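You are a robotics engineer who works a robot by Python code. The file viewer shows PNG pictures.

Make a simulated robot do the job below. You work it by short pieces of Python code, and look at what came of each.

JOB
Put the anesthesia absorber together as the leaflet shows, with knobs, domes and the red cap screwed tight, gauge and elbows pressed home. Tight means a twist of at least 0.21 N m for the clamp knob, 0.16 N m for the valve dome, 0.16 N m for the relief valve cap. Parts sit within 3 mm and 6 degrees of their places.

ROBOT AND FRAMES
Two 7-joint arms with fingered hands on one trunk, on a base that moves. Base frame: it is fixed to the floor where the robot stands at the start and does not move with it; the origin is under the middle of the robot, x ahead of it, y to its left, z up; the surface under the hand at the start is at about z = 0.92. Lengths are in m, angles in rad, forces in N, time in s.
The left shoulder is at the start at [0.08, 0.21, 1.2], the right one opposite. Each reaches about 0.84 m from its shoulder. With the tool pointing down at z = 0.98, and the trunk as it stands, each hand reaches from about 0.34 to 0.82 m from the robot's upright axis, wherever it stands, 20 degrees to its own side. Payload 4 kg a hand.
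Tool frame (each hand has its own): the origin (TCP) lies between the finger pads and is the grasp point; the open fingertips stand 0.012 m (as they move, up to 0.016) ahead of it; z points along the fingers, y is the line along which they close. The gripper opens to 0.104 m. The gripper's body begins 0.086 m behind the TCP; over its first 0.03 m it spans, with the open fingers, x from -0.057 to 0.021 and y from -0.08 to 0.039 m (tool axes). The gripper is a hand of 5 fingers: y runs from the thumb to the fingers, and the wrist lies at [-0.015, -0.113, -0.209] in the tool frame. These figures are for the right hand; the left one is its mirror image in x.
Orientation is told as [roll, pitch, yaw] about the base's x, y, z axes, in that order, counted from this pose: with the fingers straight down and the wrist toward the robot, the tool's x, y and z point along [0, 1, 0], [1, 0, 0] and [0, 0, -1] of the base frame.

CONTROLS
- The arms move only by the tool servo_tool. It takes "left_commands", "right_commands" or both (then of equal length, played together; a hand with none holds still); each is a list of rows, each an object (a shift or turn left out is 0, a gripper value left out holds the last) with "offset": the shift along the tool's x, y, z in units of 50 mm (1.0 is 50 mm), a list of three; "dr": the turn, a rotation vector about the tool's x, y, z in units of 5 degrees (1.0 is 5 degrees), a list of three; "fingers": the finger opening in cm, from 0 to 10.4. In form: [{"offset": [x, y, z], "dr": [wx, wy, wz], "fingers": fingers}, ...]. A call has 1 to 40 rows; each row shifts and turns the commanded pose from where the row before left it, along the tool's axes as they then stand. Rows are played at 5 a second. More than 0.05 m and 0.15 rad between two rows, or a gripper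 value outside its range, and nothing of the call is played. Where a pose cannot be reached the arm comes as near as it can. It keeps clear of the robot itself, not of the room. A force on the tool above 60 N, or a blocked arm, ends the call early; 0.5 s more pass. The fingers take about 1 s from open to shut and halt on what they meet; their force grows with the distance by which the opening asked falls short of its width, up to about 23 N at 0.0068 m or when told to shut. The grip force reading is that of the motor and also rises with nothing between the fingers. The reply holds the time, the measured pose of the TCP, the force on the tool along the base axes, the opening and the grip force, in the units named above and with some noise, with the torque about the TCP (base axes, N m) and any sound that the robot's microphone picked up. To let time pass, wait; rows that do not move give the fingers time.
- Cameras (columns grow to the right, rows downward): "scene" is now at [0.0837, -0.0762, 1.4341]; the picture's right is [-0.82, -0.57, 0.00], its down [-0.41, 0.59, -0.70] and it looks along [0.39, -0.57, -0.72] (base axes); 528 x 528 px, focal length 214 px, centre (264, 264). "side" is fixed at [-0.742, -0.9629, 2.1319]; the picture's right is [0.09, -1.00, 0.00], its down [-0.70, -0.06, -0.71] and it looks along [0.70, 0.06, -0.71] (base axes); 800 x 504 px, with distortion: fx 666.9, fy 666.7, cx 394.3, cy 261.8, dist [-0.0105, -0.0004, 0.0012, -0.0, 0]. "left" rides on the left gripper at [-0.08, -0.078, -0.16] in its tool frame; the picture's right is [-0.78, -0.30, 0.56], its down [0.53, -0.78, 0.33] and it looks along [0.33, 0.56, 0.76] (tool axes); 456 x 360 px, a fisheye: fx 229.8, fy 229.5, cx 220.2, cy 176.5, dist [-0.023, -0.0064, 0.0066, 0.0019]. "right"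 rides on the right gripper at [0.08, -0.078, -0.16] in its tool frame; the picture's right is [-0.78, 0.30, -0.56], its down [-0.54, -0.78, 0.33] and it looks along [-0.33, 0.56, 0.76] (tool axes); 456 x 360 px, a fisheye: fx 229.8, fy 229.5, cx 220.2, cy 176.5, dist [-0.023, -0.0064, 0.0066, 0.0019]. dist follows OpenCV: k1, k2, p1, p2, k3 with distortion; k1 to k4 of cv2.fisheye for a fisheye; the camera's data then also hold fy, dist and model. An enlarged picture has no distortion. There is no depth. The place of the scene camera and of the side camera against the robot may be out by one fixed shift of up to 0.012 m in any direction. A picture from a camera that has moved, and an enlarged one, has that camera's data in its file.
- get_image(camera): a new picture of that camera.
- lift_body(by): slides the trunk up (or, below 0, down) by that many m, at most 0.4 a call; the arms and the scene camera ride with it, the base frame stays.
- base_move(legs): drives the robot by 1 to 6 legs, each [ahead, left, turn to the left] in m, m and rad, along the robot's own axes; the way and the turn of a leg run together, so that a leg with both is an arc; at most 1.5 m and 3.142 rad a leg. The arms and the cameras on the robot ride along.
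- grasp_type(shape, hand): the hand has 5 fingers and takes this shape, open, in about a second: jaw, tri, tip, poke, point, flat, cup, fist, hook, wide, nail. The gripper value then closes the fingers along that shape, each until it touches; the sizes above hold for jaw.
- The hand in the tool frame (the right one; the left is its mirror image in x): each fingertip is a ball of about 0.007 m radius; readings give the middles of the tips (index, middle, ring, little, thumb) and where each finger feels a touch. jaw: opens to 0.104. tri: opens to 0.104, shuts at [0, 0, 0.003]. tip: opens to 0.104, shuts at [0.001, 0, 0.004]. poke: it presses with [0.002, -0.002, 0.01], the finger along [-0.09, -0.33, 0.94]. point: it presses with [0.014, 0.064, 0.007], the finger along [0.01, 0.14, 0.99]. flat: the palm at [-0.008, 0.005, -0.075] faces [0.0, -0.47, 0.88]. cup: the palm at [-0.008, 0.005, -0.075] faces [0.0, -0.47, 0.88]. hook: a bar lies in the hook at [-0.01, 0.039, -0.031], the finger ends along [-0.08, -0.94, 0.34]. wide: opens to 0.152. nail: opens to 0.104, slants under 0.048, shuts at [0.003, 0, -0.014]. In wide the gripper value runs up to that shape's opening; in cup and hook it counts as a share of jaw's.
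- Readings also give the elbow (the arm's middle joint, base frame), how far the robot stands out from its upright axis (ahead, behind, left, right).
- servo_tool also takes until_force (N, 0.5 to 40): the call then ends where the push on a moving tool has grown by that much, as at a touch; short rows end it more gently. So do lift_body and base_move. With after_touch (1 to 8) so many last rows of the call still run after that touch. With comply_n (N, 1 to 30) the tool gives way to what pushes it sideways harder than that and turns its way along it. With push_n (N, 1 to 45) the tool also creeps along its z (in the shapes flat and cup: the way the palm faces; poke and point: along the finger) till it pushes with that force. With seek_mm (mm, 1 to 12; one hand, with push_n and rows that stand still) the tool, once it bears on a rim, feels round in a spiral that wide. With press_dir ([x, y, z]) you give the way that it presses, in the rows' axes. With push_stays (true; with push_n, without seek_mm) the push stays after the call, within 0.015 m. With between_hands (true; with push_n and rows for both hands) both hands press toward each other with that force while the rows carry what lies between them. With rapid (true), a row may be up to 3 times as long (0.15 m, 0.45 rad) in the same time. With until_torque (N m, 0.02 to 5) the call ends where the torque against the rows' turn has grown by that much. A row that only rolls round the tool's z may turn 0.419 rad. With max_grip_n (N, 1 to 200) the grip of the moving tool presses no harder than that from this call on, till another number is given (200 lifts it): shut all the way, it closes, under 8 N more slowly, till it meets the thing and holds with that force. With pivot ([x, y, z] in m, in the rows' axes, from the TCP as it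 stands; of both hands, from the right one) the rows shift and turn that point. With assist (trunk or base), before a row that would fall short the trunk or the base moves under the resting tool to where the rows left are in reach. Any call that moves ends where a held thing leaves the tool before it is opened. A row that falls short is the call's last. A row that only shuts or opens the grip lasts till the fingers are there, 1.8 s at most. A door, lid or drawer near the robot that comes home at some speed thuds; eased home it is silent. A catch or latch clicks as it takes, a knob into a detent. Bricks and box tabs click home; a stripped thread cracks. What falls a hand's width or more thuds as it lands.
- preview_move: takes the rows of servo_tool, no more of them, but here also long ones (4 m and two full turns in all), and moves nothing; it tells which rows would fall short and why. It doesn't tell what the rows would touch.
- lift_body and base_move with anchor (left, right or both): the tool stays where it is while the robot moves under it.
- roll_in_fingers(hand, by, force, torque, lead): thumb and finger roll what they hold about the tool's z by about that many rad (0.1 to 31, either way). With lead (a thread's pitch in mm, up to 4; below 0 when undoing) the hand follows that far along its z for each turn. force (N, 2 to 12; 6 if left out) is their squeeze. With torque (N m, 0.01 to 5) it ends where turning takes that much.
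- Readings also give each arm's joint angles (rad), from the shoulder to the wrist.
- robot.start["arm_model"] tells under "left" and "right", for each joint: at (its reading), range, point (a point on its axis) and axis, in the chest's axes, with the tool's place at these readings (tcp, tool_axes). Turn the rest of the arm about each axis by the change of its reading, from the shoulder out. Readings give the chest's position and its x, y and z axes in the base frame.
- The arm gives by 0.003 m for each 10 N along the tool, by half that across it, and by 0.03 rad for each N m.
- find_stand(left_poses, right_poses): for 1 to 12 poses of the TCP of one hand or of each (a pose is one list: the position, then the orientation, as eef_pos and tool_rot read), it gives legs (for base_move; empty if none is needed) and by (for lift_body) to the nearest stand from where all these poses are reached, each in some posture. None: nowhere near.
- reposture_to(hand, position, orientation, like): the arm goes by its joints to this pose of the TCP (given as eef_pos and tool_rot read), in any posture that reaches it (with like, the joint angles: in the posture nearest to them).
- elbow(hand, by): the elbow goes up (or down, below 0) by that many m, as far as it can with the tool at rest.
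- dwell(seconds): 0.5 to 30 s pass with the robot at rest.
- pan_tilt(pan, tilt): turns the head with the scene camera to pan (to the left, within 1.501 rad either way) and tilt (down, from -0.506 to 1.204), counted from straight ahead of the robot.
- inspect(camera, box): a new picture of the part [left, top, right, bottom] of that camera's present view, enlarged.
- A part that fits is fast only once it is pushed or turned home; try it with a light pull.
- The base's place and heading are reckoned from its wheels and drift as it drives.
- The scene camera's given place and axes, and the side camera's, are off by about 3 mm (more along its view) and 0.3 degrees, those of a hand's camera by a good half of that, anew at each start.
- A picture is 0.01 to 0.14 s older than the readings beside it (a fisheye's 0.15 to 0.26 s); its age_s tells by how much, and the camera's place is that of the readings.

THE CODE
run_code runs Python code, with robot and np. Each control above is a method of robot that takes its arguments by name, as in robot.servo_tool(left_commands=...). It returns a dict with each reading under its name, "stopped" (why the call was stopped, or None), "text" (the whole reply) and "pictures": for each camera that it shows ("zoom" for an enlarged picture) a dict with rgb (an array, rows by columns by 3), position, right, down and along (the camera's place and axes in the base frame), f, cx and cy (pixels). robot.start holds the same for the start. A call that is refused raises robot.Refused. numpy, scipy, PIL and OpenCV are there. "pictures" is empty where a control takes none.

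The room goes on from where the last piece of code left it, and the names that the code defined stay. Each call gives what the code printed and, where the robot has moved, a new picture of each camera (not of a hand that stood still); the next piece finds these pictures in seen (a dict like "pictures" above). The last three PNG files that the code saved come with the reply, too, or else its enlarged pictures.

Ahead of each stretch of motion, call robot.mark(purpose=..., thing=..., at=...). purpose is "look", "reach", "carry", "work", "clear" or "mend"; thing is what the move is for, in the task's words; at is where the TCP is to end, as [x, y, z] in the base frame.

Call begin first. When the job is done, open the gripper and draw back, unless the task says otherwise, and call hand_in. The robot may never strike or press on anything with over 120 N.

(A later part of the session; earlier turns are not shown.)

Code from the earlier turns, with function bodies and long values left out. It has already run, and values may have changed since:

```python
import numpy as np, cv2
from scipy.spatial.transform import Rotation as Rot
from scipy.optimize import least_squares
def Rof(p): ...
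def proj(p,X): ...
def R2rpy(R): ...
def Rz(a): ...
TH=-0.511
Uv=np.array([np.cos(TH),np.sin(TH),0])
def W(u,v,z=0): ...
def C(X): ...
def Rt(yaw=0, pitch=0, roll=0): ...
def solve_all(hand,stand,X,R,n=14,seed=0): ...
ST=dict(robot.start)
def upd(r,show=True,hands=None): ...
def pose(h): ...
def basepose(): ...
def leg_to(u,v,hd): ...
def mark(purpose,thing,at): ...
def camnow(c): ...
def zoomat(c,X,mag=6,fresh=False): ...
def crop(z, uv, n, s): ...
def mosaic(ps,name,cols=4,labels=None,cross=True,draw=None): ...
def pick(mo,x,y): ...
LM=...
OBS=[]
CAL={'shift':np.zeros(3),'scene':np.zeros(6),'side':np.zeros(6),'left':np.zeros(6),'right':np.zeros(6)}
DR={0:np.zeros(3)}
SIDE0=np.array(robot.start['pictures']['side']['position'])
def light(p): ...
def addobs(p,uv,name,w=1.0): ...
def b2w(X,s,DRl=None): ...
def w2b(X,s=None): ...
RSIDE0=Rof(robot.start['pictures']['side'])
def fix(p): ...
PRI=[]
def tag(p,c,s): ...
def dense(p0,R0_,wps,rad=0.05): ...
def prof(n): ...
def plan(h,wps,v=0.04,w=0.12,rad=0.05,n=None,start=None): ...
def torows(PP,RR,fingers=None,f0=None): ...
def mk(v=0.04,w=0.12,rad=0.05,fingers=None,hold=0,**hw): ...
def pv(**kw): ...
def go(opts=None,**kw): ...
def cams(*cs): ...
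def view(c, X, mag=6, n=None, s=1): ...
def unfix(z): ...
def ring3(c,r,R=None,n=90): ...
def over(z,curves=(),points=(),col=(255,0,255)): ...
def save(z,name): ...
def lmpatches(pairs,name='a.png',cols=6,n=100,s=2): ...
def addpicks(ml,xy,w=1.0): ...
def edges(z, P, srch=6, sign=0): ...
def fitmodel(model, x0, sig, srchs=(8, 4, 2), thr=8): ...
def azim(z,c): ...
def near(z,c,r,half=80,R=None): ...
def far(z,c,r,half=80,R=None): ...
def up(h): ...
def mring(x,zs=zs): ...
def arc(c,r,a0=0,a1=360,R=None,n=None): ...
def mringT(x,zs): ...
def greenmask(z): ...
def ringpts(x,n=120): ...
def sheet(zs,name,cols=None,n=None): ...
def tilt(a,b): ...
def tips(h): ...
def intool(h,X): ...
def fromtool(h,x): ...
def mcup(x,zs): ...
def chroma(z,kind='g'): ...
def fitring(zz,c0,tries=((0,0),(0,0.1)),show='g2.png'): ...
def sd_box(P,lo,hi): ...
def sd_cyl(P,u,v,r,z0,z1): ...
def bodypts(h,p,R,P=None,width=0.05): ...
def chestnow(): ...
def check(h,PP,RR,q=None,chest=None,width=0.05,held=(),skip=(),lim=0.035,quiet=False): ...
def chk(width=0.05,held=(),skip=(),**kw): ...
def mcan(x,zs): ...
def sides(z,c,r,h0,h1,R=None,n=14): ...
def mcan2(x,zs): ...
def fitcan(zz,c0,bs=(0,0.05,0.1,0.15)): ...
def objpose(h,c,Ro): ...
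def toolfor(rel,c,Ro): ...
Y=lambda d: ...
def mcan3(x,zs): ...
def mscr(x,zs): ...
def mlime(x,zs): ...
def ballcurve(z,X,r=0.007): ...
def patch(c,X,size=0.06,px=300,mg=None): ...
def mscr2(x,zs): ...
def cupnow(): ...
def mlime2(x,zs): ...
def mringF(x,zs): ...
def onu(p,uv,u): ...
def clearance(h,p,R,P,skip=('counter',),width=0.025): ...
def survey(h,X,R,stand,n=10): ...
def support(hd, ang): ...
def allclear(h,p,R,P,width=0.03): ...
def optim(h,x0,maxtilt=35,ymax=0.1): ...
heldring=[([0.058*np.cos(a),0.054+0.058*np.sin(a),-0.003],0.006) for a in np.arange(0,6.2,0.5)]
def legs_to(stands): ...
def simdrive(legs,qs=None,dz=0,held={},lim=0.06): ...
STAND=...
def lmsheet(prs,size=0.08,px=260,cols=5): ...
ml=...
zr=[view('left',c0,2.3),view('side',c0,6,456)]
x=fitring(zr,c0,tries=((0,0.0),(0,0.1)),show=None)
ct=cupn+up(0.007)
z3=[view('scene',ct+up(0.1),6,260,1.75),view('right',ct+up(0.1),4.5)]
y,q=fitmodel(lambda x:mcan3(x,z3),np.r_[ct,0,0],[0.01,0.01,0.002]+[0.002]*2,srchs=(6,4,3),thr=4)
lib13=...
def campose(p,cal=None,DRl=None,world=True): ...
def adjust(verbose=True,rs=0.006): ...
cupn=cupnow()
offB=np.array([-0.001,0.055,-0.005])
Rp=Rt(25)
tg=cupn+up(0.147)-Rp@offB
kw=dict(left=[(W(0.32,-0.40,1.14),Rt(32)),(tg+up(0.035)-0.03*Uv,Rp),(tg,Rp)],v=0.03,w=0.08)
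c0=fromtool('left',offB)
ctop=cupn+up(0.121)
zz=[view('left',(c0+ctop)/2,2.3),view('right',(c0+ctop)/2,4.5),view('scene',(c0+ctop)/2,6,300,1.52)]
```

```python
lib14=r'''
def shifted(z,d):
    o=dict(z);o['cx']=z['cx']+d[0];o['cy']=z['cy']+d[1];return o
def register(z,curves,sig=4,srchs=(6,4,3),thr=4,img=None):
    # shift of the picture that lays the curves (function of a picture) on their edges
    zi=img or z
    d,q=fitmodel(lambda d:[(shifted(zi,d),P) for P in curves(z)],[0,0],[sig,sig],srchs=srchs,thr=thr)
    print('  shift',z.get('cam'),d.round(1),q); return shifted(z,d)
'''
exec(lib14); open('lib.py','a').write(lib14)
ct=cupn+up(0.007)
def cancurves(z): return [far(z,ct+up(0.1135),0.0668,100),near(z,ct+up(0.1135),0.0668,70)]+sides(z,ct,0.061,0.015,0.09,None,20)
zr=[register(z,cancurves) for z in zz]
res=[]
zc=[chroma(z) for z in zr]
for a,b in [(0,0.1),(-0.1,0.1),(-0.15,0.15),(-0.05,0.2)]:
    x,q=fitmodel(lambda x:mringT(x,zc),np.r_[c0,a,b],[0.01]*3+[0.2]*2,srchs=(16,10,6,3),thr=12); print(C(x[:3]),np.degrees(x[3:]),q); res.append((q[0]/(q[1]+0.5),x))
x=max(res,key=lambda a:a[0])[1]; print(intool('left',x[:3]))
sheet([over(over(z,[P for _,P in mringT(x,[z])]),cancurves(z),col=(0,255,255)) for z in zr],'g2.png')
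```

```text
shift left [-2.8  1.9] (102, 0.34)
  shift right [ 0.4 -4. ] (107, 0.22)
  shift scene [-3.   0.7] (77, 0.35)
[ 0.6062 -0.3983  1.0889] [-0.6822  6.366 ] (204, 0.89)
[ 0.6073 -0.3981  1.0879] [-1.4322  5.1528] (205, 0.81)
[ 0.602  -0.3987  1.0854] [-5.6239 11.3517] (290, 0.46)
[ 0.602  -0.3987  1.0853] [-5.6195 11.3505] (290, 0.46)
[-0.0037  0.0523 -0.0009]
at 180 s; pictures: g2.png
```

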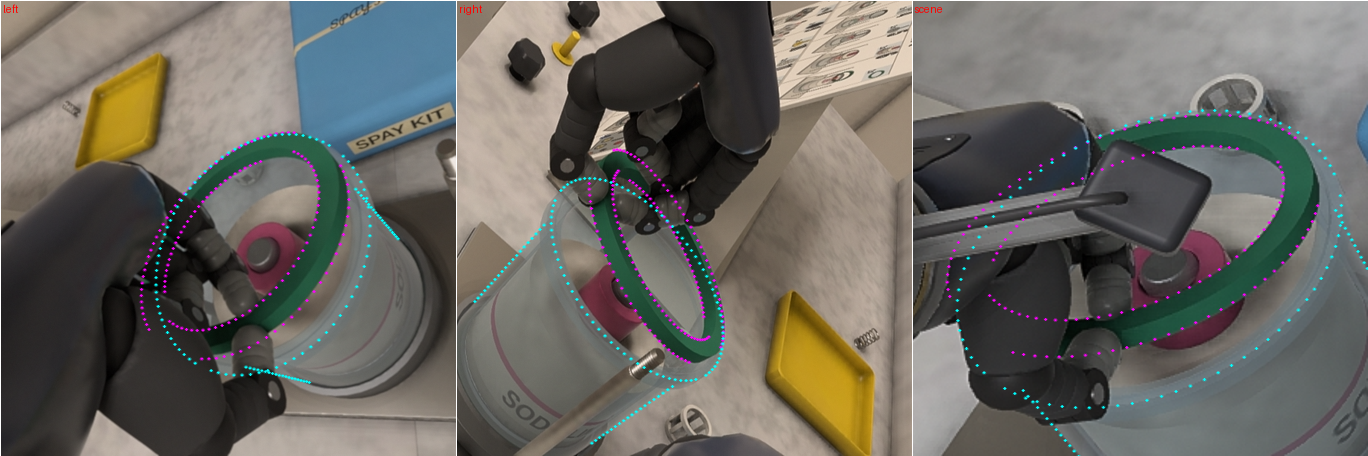

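```python
Ro=tilt(x[3],x[4]); relB=objpose('left',x[:3]-0.0035*Ro[:,2],Ro)
Rn=tilt(x[3]*0.4,x[4]*0.4); cc=cupn.copy(); cc[2]=0
wp=[toolfor(relB,cc+up(1.0775),Rn),toolfor(relB,cc+up(1.056),Rn)]
mark('carry','upper gasket ring',wp[-1][0])
r=go(opts={'until_force':2.5},left=wp,v=0.004,w=0.04,rad=0.003)
cams(); c0=fromtool('left',relB[0])+up(0.0035); print(C(c0))
zz=[view('left',ctop,2.3),view('right',ctop,4.5),view('scene',ctop,6,300,1.52)]
zr=[register(z,cancurves) for z in zz]; zc=[chroma(z) for z in zr]; res=[]
for a,b,dz in [(0,0,0.003),(-0.03,0.06,0),(-0.05,0.1,0),(0,0,0.006)]:
    x,q=fitmodel(lambda x:mringT(x,zc),np.r_[c0+up(dz),a,b],[0.01]*3+[0.2]*2,srchs=(12,8,5,3),thr=12); print(C(x[:3]),np.degrees(x[3:]),q); res.append((q[0]/(q[1]+0.5),x))
x=max(res,key=lambda a:a[0])[1]
sheet([over(z,[P for _,P in mringT(x,[z])]) for z in zr],'g2.png')
```

```text
t=182.1 stopped=stopped in row 9 (left hand): the force on the tool changed by as much as was asked; the commanded pose now lies on the row's line, as far along as the tool got
 left uvz=[ 0.5556 -0.4123  1.06  ] rpy=[ 0.3 -7.6 25.1] w=0.0054 gf=7.9 F=[0.7, 0.4, 0.4] T=[-0.05, 0.01, 0.02] q=[ 0.47  1.21 -1.76  1.26  0.69 -0.66  0.84] el=[ 0.13  -0.424  1.331]
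 | left_touch: [[-0.0026, 0.0017, -0.012], -, -, -, [-0.0025, -0.0065, -0.0146]]
 | left joints allow a turn about the tool's z of: [0.175, -2.094]
   left err uvz mm [-0.2  1.5  8.6] deg [ 0.08  0.27 -0.02]
[ 0.6037 -0.3938  1.0679]
  shift left [-4.8  3.7] (102, 0.32)
  shift right [-2.3 -1.3] (108, 0.39)
  shift scene [-2.7  0.8] (86, 0.39)
[ 0.6022 -0.3966  1.0738] [-1.6284  2.556 ] (264, 0.56)
[ 0.6022 -0.3966  1.0738] [-1.6266  2.5585] (264, 0.55)
[ 0.6022 -0.3967  1.0738] [-1.633  2.548] (264, 0.56)
[ 0.6022 -0.3966  1.0738] [-1.6059  2.5791] (264, 0.56)
at 182 s; pictures: scene, left, side, g2.png
```

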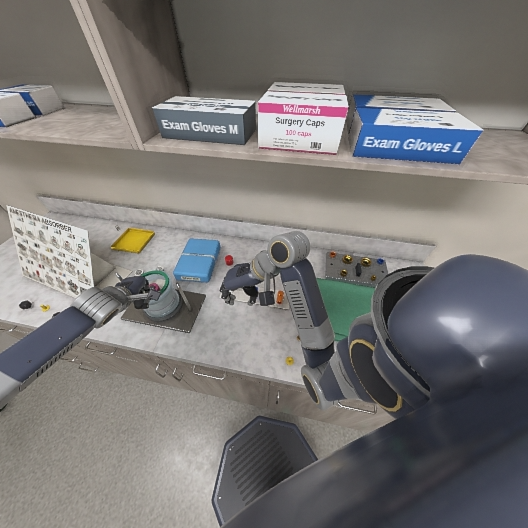

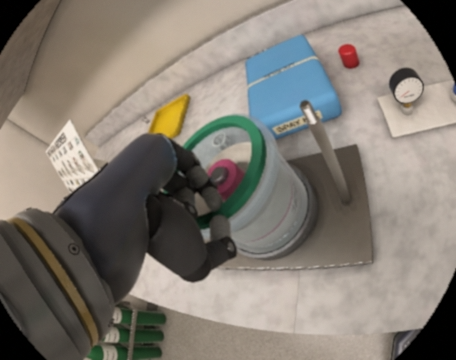

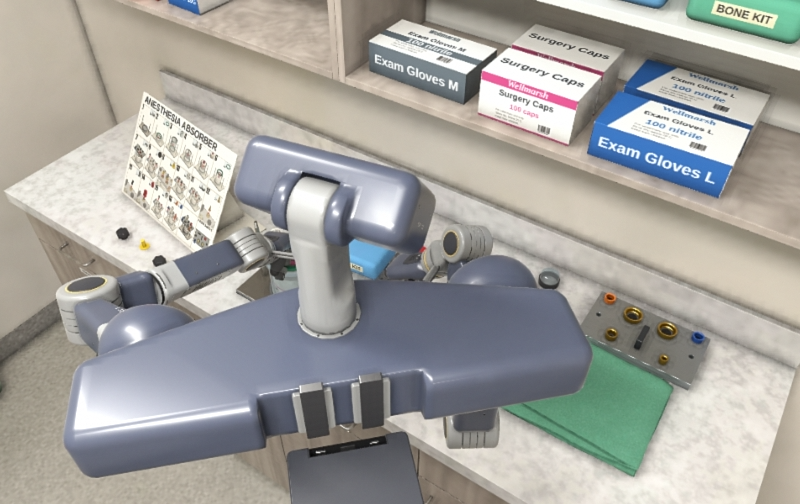

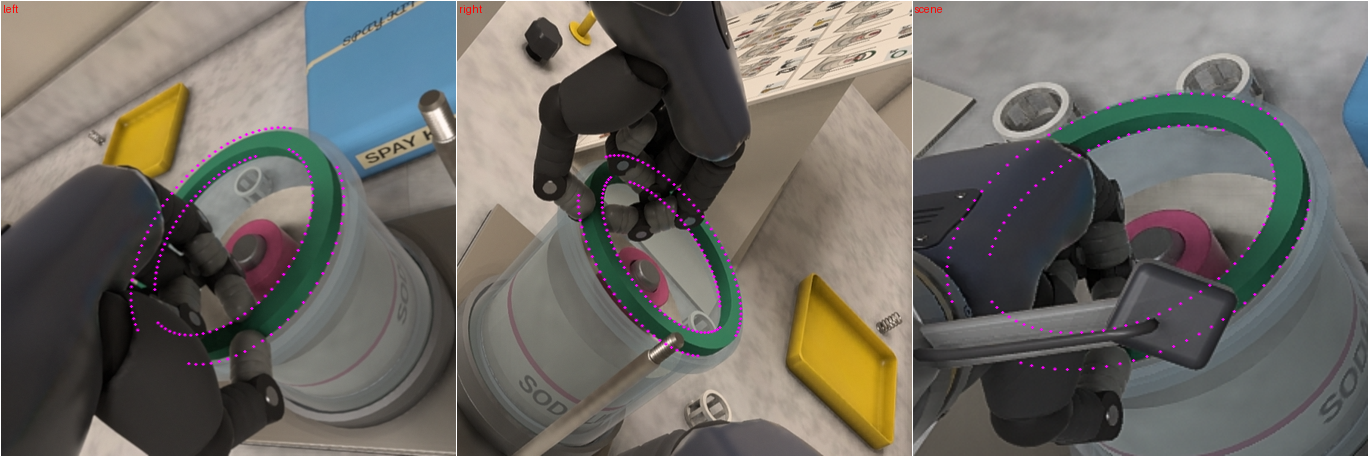

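```python
e1=ctop+W(0.03,-0.05); e2=ctop+W(0.058,0.01); e3=ctop+W(-0.02,-0.055)
sheet([patch('right',e1,0.07,500,6),patch('scene',e2,0.07,500),patch('left',e1,0.07,500,6),patch('right',e3,0.07,500,6),patch('right',e2,0.07,500,6),patch('left',e3,0.07,500,6)],'g2.png',3,500)
```

```text
at 182 s; pictures: g2.png
```

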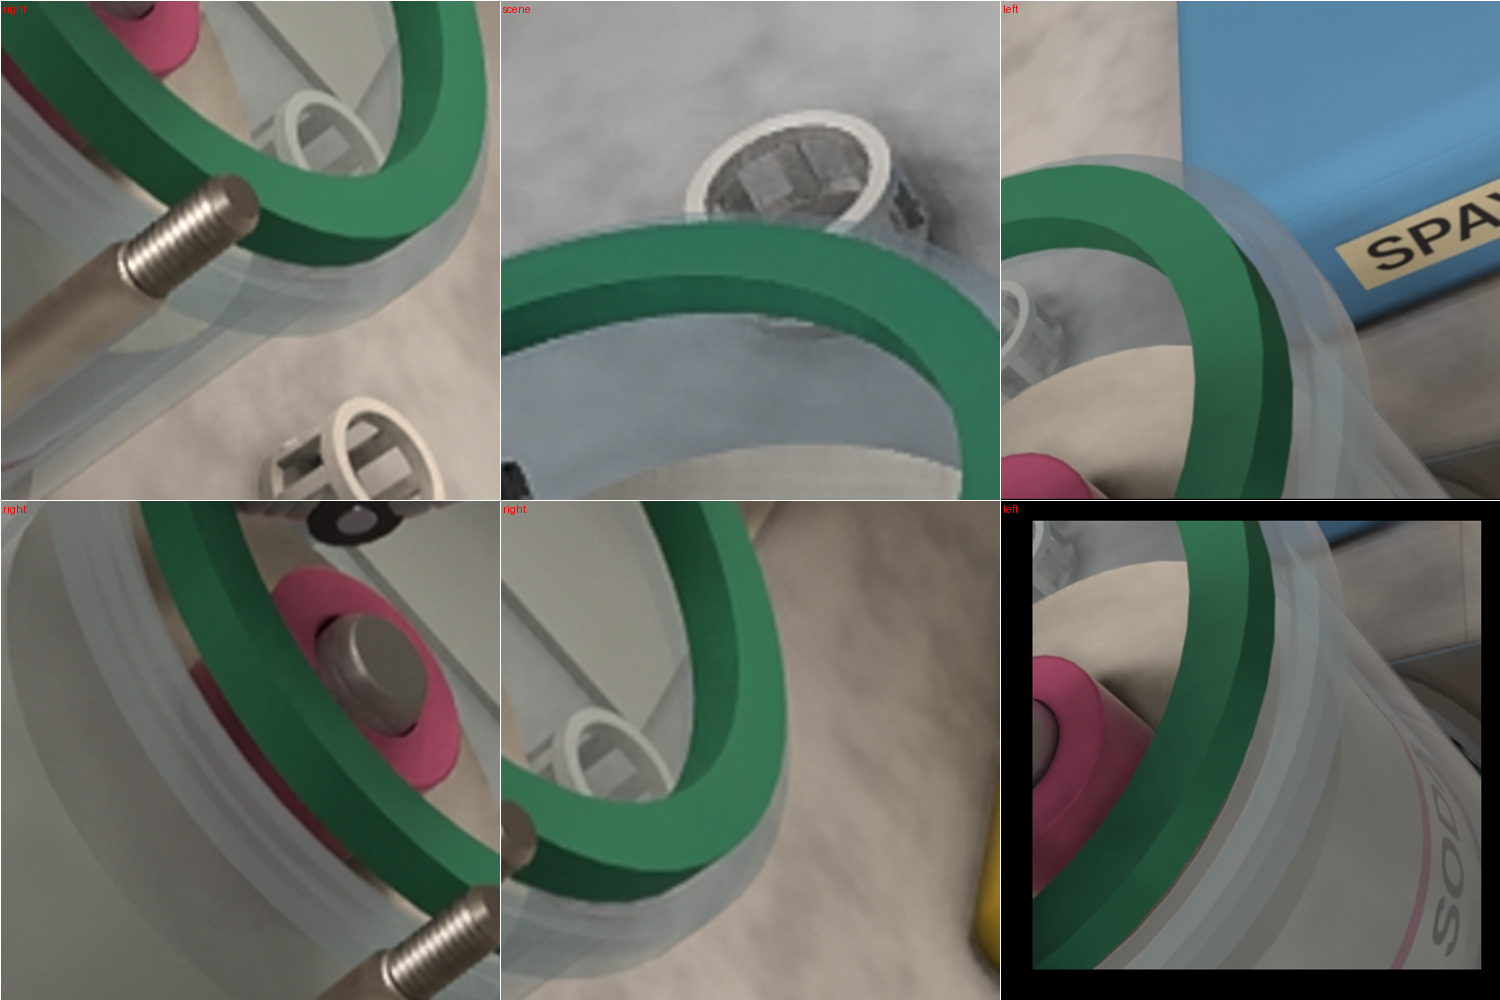

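```python
p,R=pose('left'); pin=np.array([-0.002,-0.002,-0.013]); P0=p+R@pin
R2=R@Rot.from_rotvec([np.radians(-3.5),0,0]).as_matrix()
if (R2@[0,1,0])[2]>(R@[0,1,0])[2]: R2=R@Rot.from_rotvec([np.radians(3.5),0,0]).as_matrix()
t=P0+W(0.0022,0.0015,-0.0003)-R2@pin
mark('carry','upper gasket ring',t)
r=go(left=[(t,R2)],v=0.002,w=0.02)
cams(); zz=[view('left',ctop,2.3),view('right',ctop,4.5),view('scene',ctop,6,300,1.52)]
zr=[register(z,cancurves) for z in zz]; zc=[chroma(z) for z in zr]
x,q=fitmodel(lambda x:mringT(x,zc),np.r_[cc+up(1.071),-0.04,0.08],[0.01]*3+[0.2]*2,srchs=(12,8,5,3),thr=12); print(C(x[:3]),np.degrees(x[3:]),q,C(cupn))
```

```text
t=183.3 stopped=None
 left uvz=[ 0.5562 -0.4123  1.0596] rpy=[ 0.2 -4.4 25. ] w=0.0054 gf=7.9 F=[-3.8, -0.5, 0.2] T=[-0.01, -0.05, 0.01] q=[ 0.43  1.25 -1.76  1.22  0.82 -0.69  0.77] el=[ 0.144 -0.423  1.337]
 | left_touch: [[-0.0012, 0.0025, -0.012], -, -, -, [-0.003, -0.0078, -0.0141]]
 | left joints allow a turn about the tool's z of: [0.175, -1.92]
   left err uvz mm [-0.9 -1.2  0.1] deg [ 0.05 -0.24 -0.14]
  shift left [-4.2  3.7] (99, 0.39)
  shift right [-1.3 -1.5] (114, 0.43)
  shift scene [-3.   0.4] (84, 0.36)
[ 0.6032 -0.3962  1.0728] [-1.5922  2.3184] (279, 0.36) [ 0.6039 -0.3952  0.943 ]
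at 183 s; pictures: scene, left, side, 477_zoom.png, 478_zoom.png, 479_zoom.png
```

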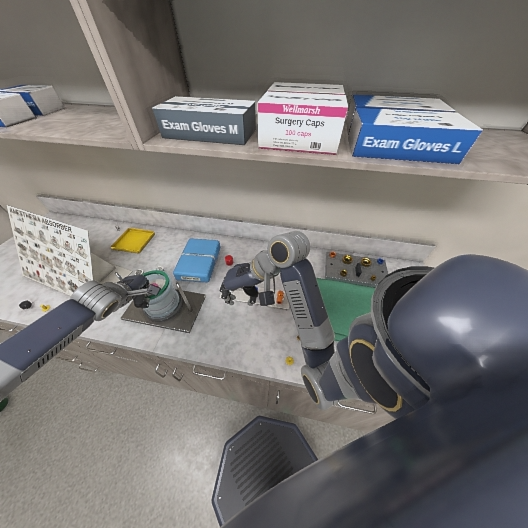

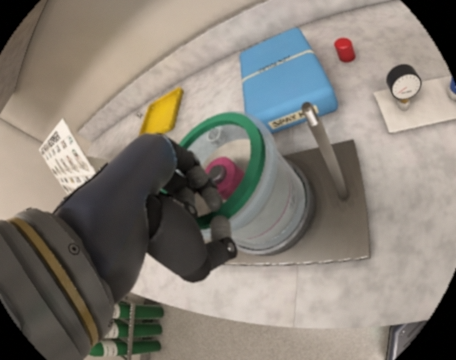

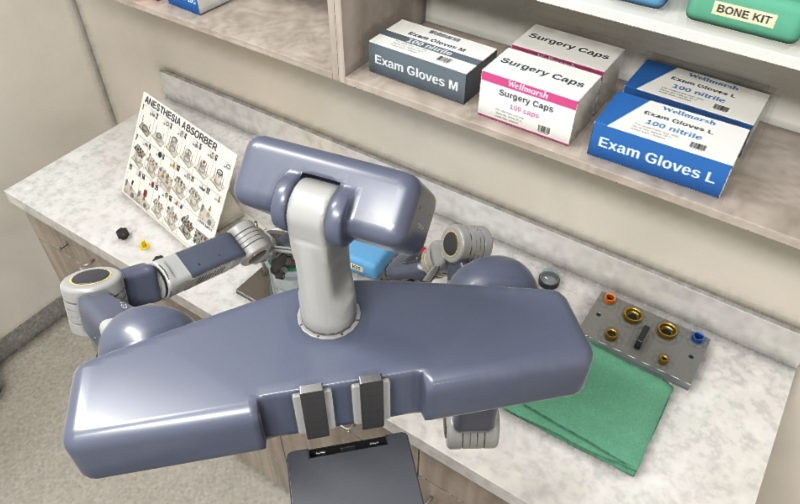

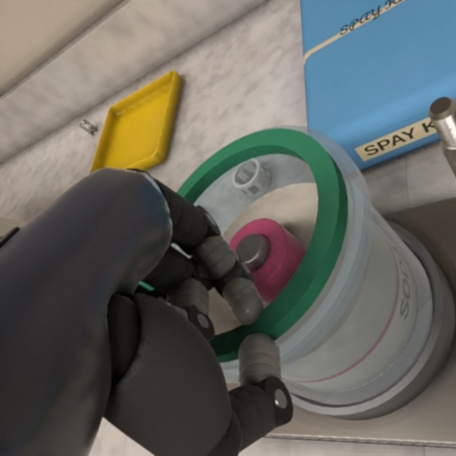

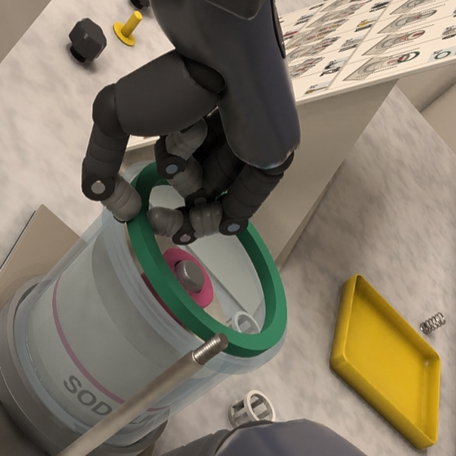

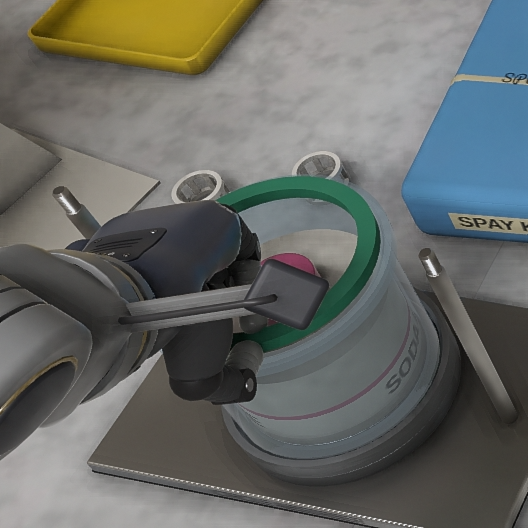

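```python
p,R=pose('left')
mark('clear','upper gasket ring',p+up(0.03))
r=upd(robot.servo_tool(left_commands=[{'fingers':1.8,'offset':[0,-0.015,0]},{}]),hands=['left'])
r=go(left=[(p+up(0.028)-0.004*Uv,R)],v=0.012)
cams(); zz=[view('left',ctop,2.3),view('right',ctop,4.5),view('scene',ctop,6,300,1.52)]
zr=[register(z,cancurves) for z in zz]; zc=[chroma(z) for z in zr]
for a,b,h in ((0,0,1.068),(-0.03,0.04,1.072)):
    x,q=fitmodel(lambda x:mringT(x,zc),np.r_[cc+up(h),a,b],[0.01]*3+[0.2]*2,srchs=(12,8,5,3),thr=12); print(C(x[:3]),np.degrees(x[3:]),q,C(cupn))
sheet(zz,'g2.png')
```

```text
t=184.8 stopped=None
 left uvz=[ 0.5571 -0.4123  1.0611] rpy=[ 0.3 -4.  25. ] w=0.0193 gf=0.0 F=[0.1, -0.3, -0.7] T=[-0.02, -0.03, -0.03] q=[ 0.43  1.25 -1.76  1.22  0.83 -0.7   0.76] el=[ 0.143 -0.427  1.339]
 | left joints allow a turn about the tool's z of: [0.175, -1.92]
t=186.1 stopped=None
 left uvz=[ 0.5522 -0.4109  1.0872] rpy=[ 0.2 -4.5 25.1] w=0.0182 gf=0.1 F=[0.6, -0.3, -0.7] T=[-0.01, 0.01, -0.02] q=[ 0.47  1.29 -1.73  1.28  0.85 -0.74  0.75] el=[ 0.135 -0.42   1.351]
 | left joints allow a turn about the tool's z of: [0.349, -1.92]
   left err uvz mm [ 0.   1.3 -0.4] deg [ 0.05 -0.1   0.11]
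  shift left [-4.9  1.3] (106, 0.46)
  shift right [ 1.8 -4.4] (101, 0.42)
  shift scene [-2.5  0. ] (86, 0.35)
[ 0.6051 -0.3933  1.0658] [-0.3055 -0.1193] (321, 0.53) [ 0.6039 -0.3952  0.943 ]
[ 0.6051 -0.3933  1.0658] [-0.3036 -0.1208] (321, 0.51) [ 0.6039 -0.3952  0.943 ]
at 186 s; pictures: scene, left, side, g2.png
```

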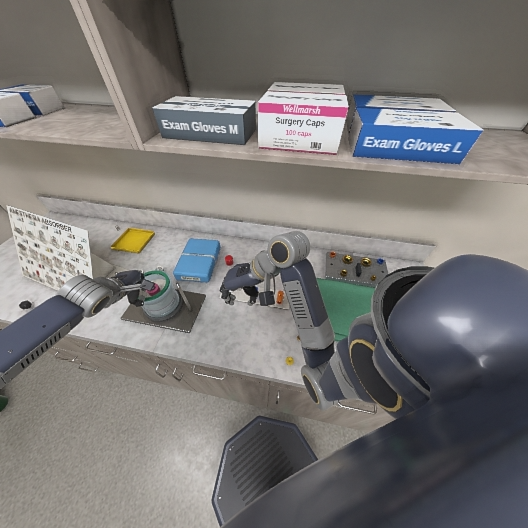

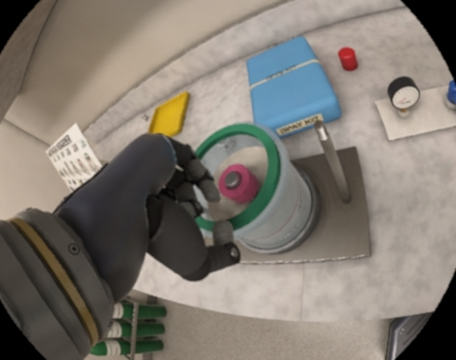

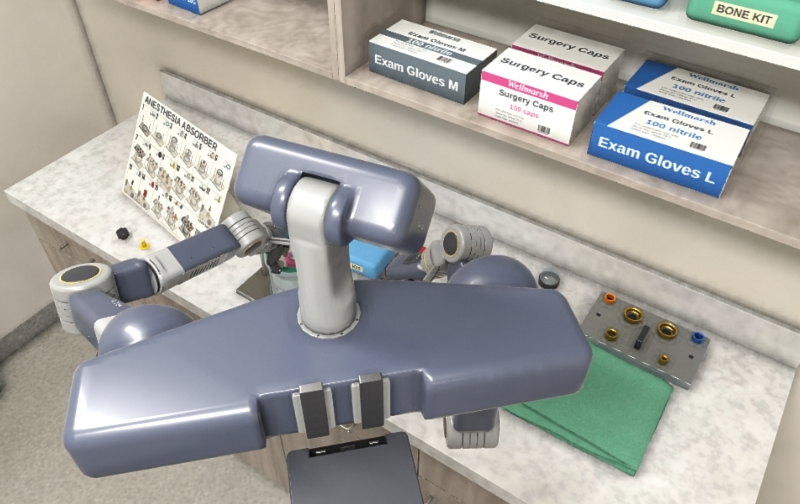

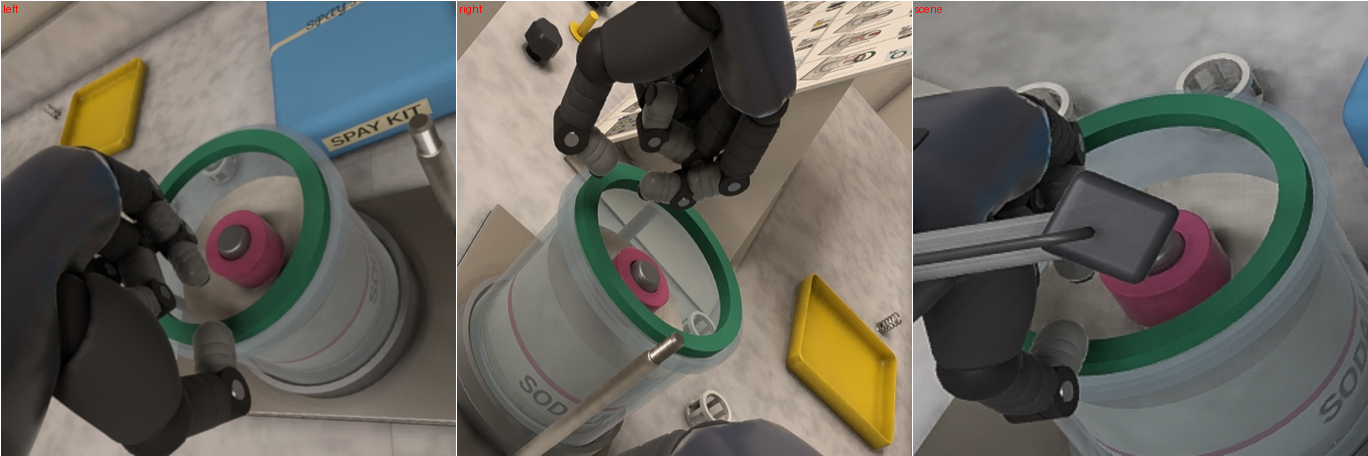

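```python
lib15=r'''
HF={'seatL':(-0.04,-0.0375,0.0115,0.0212,0.0175),'seatR':(0.04,-0.0375,0.0115,0.0212,0.0175),'apl':(0.0602,0.0484,0.015,0.0129,0.0096),'gauge':(-0.0603,0.0488,0.0125,0.0095,0.0058),
    'blue':(-0.1048,-0.057,0.011,0.0131,0.0099),'orange':(0.1048,-0.057,0.011,0.0131,0.0099),'holeL':(-0.1085,0,0,0.0059,0.0059),'holeR':(0.1085,0,0,0.0059,0.0059)}
def headR(x): return tilt(x[3],x[4])@Rz(TH-np.pi/2+x[5])
def hfeat(x,k): f=HF[k]; return x[:3]+headR(x)@np.array(f[:3])
def seg(a,b,n=20): return np.array(a)+np.linspace(0,1,n)[:,None]*(np.array(b)-np.array(a))
def mhead(x,zs,keys=None,edges_=True):
    R=headR(x);Rt_=tilt(x[3],x[4]);o=[]
    for z in zs:
        for k in keys or HF:
            f=HF[k];c=hfeat(x,k)
            if f[2]==0: o.append((z,arc(c,f[3],R=Rt_,n=30)))
            else: o+=[(z,far(z,c,f[3],80,Rt_)[::2]),(z,near(z,c-R[:,2]*f[2],f[3]+0.0004,70,Rt_)[::2])]
        if edges_:
            cs=[np.array(a) for a in[(-0.1303,-0.0753,0),(0.1303,-0.0753,0),(0.1303,0.0753,0),(-0.1303,0.0753,0)]]
            d=R.T@(np.array(z['position'])-x[:3])
            for i,vis in enumerate([d[1]<-0.075,d[0]>0.13,d[1]>0.075,d[0]<-0.13]):
                P=seg(cs[i],cs[(i+1)%4],34)[2:-2]-(np.array([0,0,0.02]) if vis else 0); o.append((z,x[:3]+P@R.T))
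    return o
'''
exec(lib15); open('lib.py','a').write(lib15)
h0=w2b(W(0.934,-1.131,0.939))
zz=[view('side',h0,5),view('scene',h0,6,500,1)]
x,q=fitmodel(lambda x:mhead(x,zz[:1]),np.r_[h0,0,0,np.pi],[0.01,0.01,0.0002,1e-4,1e-4,0.05],srchs=(16,10,6,3)); print(C(x[:3]),np.degrees(x[3:]),q)
x2,q=fitmodel(lambda x:mhead(x,zz[1:]),x,[0.01,0.01,0.0002,1e-4,1e-4,0.05],srchs=(10,6,3)); print(C(x2[:3]),np.degrees(x2[3:]),q)
HEAD=(x+x2)/2
save(over(zz[0],[P for _,P in mhead(x,zz[:1])]),'g2.png'); save(over(zz[1],[P for _,P in mhead(x2,zz[1:])]),'g3.png')
Rh=headR(HEAD); gH=HEAD[:3]+Rh@np.array([0,0.007,0.018]); RH=Rt(np.degrees(HEAD[5])-270); print(C(gH),np.degrees(R2rpy(RH)-[0,0,TH]))
p,R=pose('left')
kw=dict(right=[(W(0.62,-0.83,1.14),Rt(45)),(W(0.80,-0.98,1.135),Rt(-20)),(gH+up(0.165),RH)],left=[(p+up(0.03)-0.03*Uv,Rt(20)),(W(0.41,-0.31,1.11),Rt(0))])
chk(**kw); pv(**kw);
```

```text
[ 0.9537 -1.1247  0.9331] [  0.0003  -0.0001 180.7433] (382, 0.49)
[ 0.9516 -1.1271  0.9359] [  0.0005  -0.0002 180.7321] (397, 0.43)
[ 0.9457 -1.126   0.9525] [  0.       0.     -89.2623]
right rows 29 ikerr 0.0000 q_end [ 0.77  1.12  0.31  0.56 -0.92 -1.56  1.41] elbow [ 0.635 -0.972  1.285] q6min -1.86 {('wall2', 'camera'): (0.03, 29)}
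left rows 29 ikerr 0.0000 q_end [ 0.85  1.3  -1.59  1.17  1.69 -0.9  -0.62] elbow [ 0.022 -0.414  1.352] q6min -0.90 {('canister', 'finger'): (0.014, 0), ('canister', 'thumb'): (0.017, 0)}
29 rows: every row is in reach
left fingertips at the last pose, as now bent (base frame): [[0.217, -0.482, 1.122], [0.206, -0.461, 1.156], [0.211, -0.446, 1.164], [0.216, -0.436, 1.171], [0.189, -0.465, 1.124]]
right fingertips at the last pose, as now bent (base frame): [[0.269, -1.472, 1.114], [0.254, -1.463, 1.114], [0.255, -1.427, 1.174], [0.246, -1.421, 1.18], [0.286, -1.422, 1.115]]
at 186 s; pictures: scene, side, g2.png, g3.png
```

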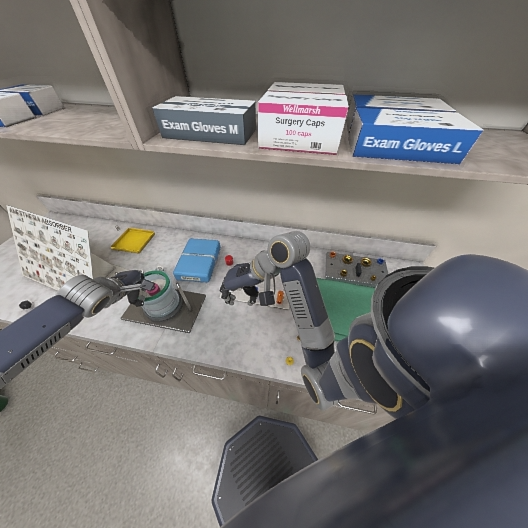

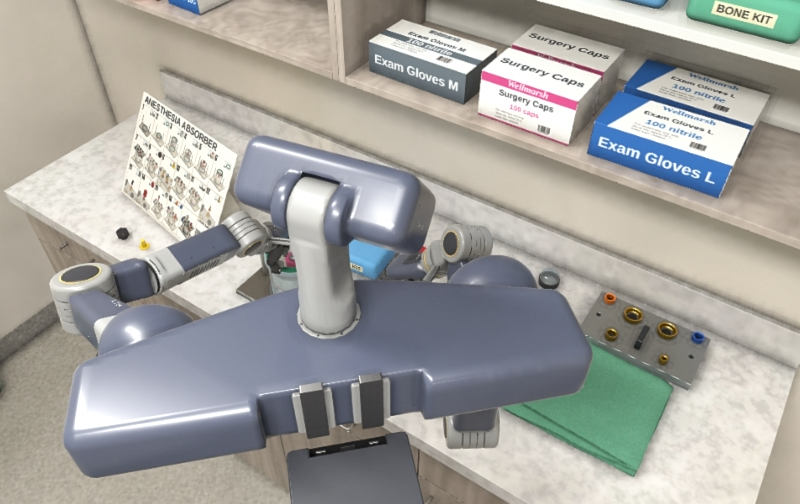

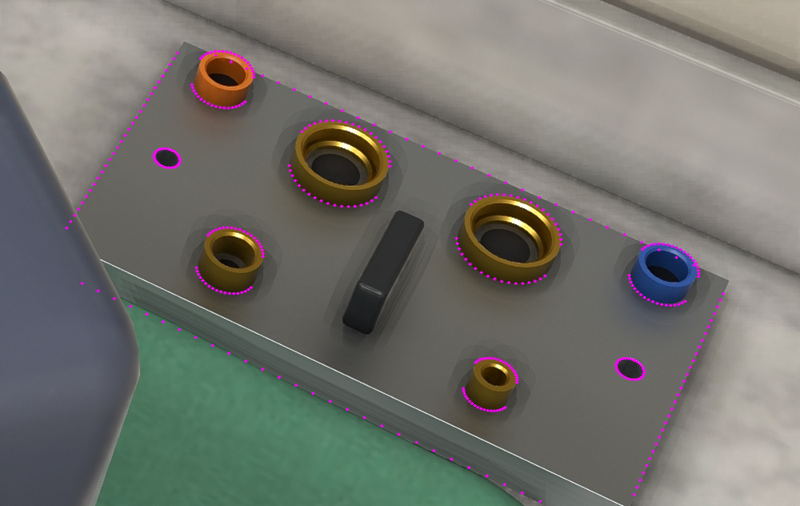

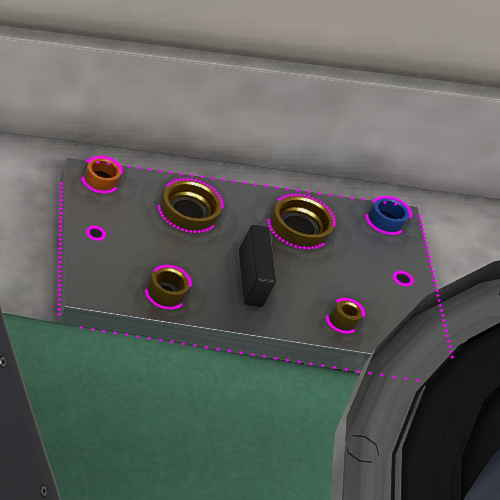

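```python
lib16=r'''
def fitmodel(model,x0,sig,srchs=(8,4,2),thr=8):
    x=np.array(x0,float); x0=x.copy(); sig=np.array(sig,float)
    for srch in srchs:
        E=[edges(z,P,srch) for z,P in model(x)]; fs=max(0.6,srch/4)
        def data(y): return np.concatenate([(((proj(z,P)-e)*n).sum(1)*np.minimum(g/25,1))[g>thr] for (z,P),(e,n,g) in zip(model(y),E)])
        def res(y):
            r=data(y); return np.r_[np.sign(r)*fs*np.sqrt(np.log1p((r/fs)**2)),2*(y-x0)/sig]
        s=least_squares(res,x,x_scale=sig,max_nfev=15); x=s.x
    r=data(x); return x,(len(r),round(float(np.median(np.abs(r))),2))
'''
exec(lib16); open('lib.py','a').write(lib16)
x0=HEAD.copy(); x0[2]=0.939; x0[:3]-=0.004*Uv
HEAD,q=fitmodel(lambda x:mhead(x,zz),x0,[0.01,0.01,0.00002,1e-5,1e-5,0.05],srchs=(8,6,3)); print(C(HEAD[:3]),np.degrees(HEAD[3:]),q)
Rh=headR(HEAD); gH=HEAD[:3]+Rh@np.array([0,0.007,0.018]); RH=Rt(np.degrees(HEAD[5])-270)
kw['right'][-1]=(gH+up(0.165),RH)
mark('reach','head plate',gH)
upd(robot.grasp_type(shape='jaw',hand='right'),False)
r=go(fingers={'right':4.0},**kw)
if not r['stopped']:
    upd(robot.lift_body(by=-0.125)); print(basepose(),ST['right_fingertips'])
cams(); z=view('right',HEAD[:3],1.5); 
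x,q=fitmodel(lambda x:mhead(x,[z],edges_=False),HEAD,[0.01,0.01,0.002,1e-5,1e-5,0.05],srchs=(8,6,3)); print(C(x[:3]),np.degrees(x[3:]),q)
sheet([over(z,[P for _,P in mhead(x,[z])]),view('side',HEAD[:3]+up(0.04),5,456)],'g2.png')
```

```text
[ 0.9482 -1.1254  0.939 ] [  0.0004  -0.0001 180.7384] (763, 0.58)
t=194.1 stopped=None
 right uvz=[ 0.9414 -1.1264  1.1213] rpy=[ -0.1  -0.1 -89.3] w=0.04 gf=0.1 F=[0.0, 0.8, -0.4] T=[0.01, -0.04, -0.02] q=[ 0.75  1.09  0.32  0.63 -0.92 -1.58  1.38] el=[ 0.631 -0.969  1.274]
 left uvz=[ 0.4094 -0.3112  1.1102] rpy=[-0.1 -0.2 -0.2] w=0.0182 gf=0.0 F=[-0.1, 0.3, 0.7] T=[0.0, 0.03, -0.05] q=[ 0.87  1.3  -1.6   1.18  1.7  -0.89 -0.63] el=[ 0.019 -0.416  1.353]
 | left joints allow a turn about the tool's z of: [1.047, -3.142]
 | right joints allow a turn about the tool's z of: [0.349, -2.618]
   right err uvz mm [ 0.2 -0.9 -0.7] deg [-0.06  0.11 -0.06]
   left err uvz mm [-0.6 -1.2  0.2] deg [-0.12 -0.23 -0.23]
t=196.1 stopped=None
 left uvz=[ 0.4086 -0.3116  0.9856] rpy=[-0.1 -0.2 -0.2] w=0.0182 gf=0.1 F=[-1.4, -0.4, 0.0] T=[-0.01, -0.01, -0.01] q=[ 0.87  1.31 -1.6   1.19  1.7  -0.88 -0.63] el=[ 0.018 -0.42   1.229]
 right uvz=[ 0.9415 -1.1253  0.9969] rpy=[ -0.1  -0.1 -89.3] w=0.04 gf=0.1 F=[-0.8, -0.5, 0.0] T=[0.02, -0.02, 0.02] q=[ 0.76  1.09  0.3   0.64 -0.91 -1.59  1.38] el=[ 0.633 -0.973  1.15 ]
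(array([ 0.1683, -0.9044]), np.float64(46.581468744135925), 1.3062) [[0.0057, 0.0273, 0.0038], [-0.0107, 0.0268, 0.0046], [-0.0283, 0.0269, 0.0014], [-0.043, 0.0295, -0.0122], [-0.0003, -0.0283, 0.0027]]
[ 0.947  -1.1274  0.9375] [  0.0004  -0.0001 181.1269] (283, 0.66)
at 196 s; pictures: scene, right, left, side, g2.png
```

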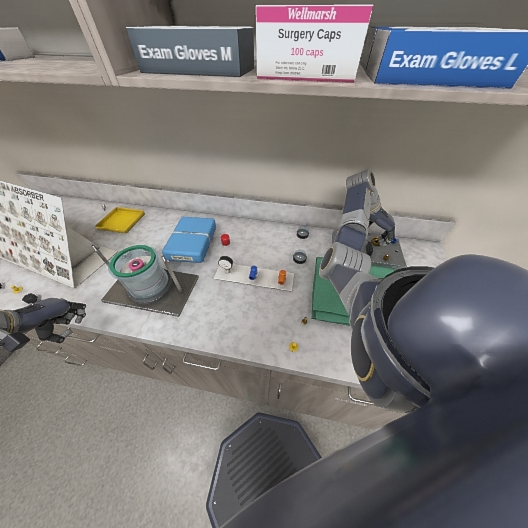

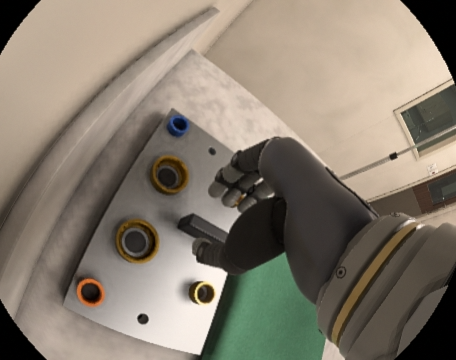

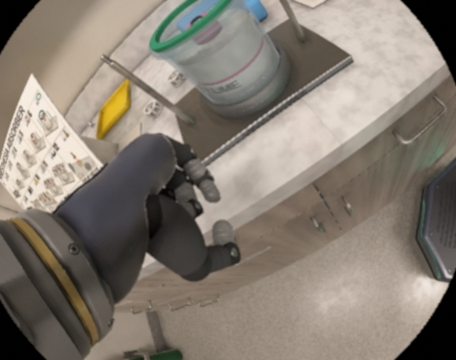

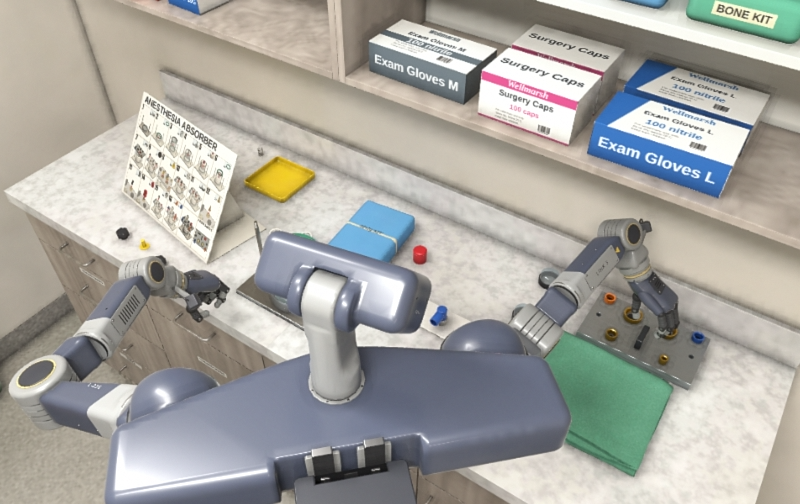

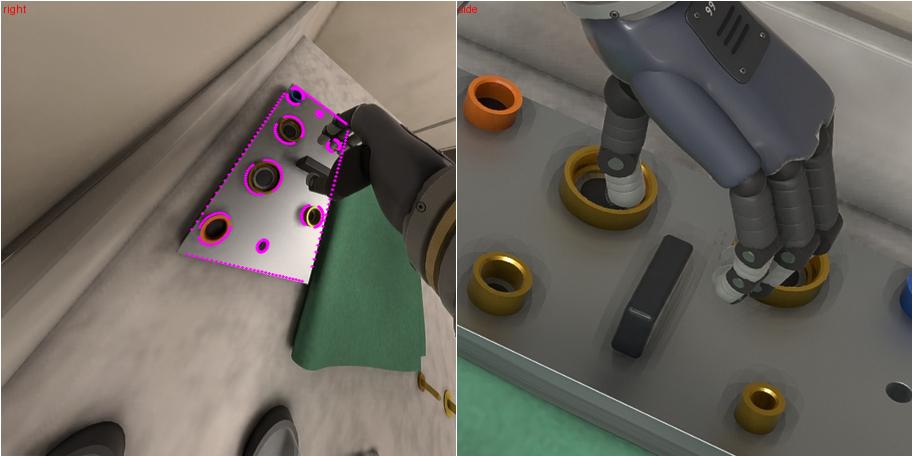

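```python
Hh=HEAD.copy(); Hh[:2]=(HEAD[:2]+x[:2])/2; Hh[5]=(HEAD[5]+x[5])/2
Rh=headR(Hh); gH=Hh[:3]+Rh@np.array([0,0.008,0.0175]); RH=Rt(np.degrees(Hh[5])-270)
mark('reach','head plate',gH)
r=go(opts={'until_force':4},right=[(gH+up(0.022),RH),(gH,RH)],v=0.008,fingers=3.4)
if not r['stopped']:
    r=upd(robot.servo_tool(right_commands=[{'fingers':0},{},{},{}],max_grip_n=200),hands=['right']); print(r['right_fingertips'])
    p,R=pose('right')
    mark('carry','head plate',p+up(0.035))
    r=go(right=[(p+up(0.035),R)],v=0.008,hold=2); print(r['right_fingertips'])
    cams(); h1=Hh.copy(); h1[2]+=0.032
    zz=[view('right',h1[:3],1.8),view('side',h1[:3],5,506)]
    x,q=fitmodel(lambda x:mhead(x,zz,edges_=False),h1,[0.01,0.01,0.01,0.1,0.1,0.05],srchs=(12,8,6,3)); print(C(x[:3]),np.degrees(x[3:]),q)
    sheet([over(z,[P for _,P in mhead(x,[z])]) for z in zz],'g2.png')
```

```text
t=198.5 stopped=None
 right uvz=[ 0.9394 -1.1273  0.9571] rpy=[  0.1   0.1 -89.1] w=0.0327 gf=0.0 F=[0.5, 0.4, 0.3] T=[0.01, -0.02, -0.02] q=[ 0.76  1.04  0.3   0.58 -0.9  -1.51  1.44] el=[ 0.622 -0.975  1.139]
 | right joints allow a turn about the tool's z of: [0.175, -2.618]
   right err uvz mm [-0.2 -0.7  0.6] deg [ 0.06 -0.11 -0.03]
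t=200.3 stopped=None
 right uvz=[ 0.9393 -1.1273  0.9572] rpy=[  0.    0.  -88.6] w=0.0058 gf=22.8 F=[-1.9, -0.9, 0.5] T=[0.03, 0.0, 0.25] q=[ 0.76  1.04  0.3   0.59 -0.9  -1.51  1.44] el=[ 0.622 -0.974  1.138]
 | left_mean force: [0.12, -0.01, 0.13]
 | right_mean force: [-0.62, -0.62, 0.24]
 | right_touch: [[0.0059, 0.0064, 0.0046], [-0.0103, 0.0062, 0.0039], [-0.0282, 0.0059, 0.0017], [-0.0424, 0.006, -0.0121], [0.0001, -0.0082, 0.0027]]
 | right joints allow a turn about the tool's z of: [0.175, -2.618]
[[0.0066, 0.0112, 0.0038], [-0.0103, 0.0115, 0.0041], [-0.0285, 0.01, 0.0012], [-0.0429, 0.0101, -0.0125], [0.0006, -0.0117, 0.0033]]
t=202.8 stopped=None
 right uvz=[ 0.9396 -1.1287  0.9913] rpy=[ -0.2   0.1 -89.1] w=0.0055 gf=22.6 F=[0.1, 0.4, -11.5] T=[0.03, 0.06, -0.05] q=[ 0.76  1.06  0.3   0.66 -0.9  -1.59  1.37] el=[ 0.626 -0.972  1.142]
 | left_mean force: [-0.12, -0.13, 0.0]
 | right_mean force: [0.05, 0.47, -10.9]
 | right_touch: [[0.0068, 0.0077, 0.0044], [-0.0104, 0.0061, 0.0041], [-0.0271, 0.003, 0.0003], -, [0.0005, -0.0064, 0.0031]]
 | right joints allow a turn about the tool's z of: [0.349, -2.618]
   right err uvz mm [ 0.3 -1.4 -0.9] deg [ 0.05  0.17 -0.52]
[[0.0073, 0.0118, 0.0039], [-0.0109, 0.0098, 0.0043], [-0.0269, 0.0074, 0.0003], [-0.0424, 0.0085, -0.0132], [0.0019, -0.0124, 0.0026]]
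[ 0.9451 -1.1269  0.9739] [  1.9311   0.3953 179.2248] (278, 0.89)
at 203 s; pictures: scene, right, side, g2.png
```

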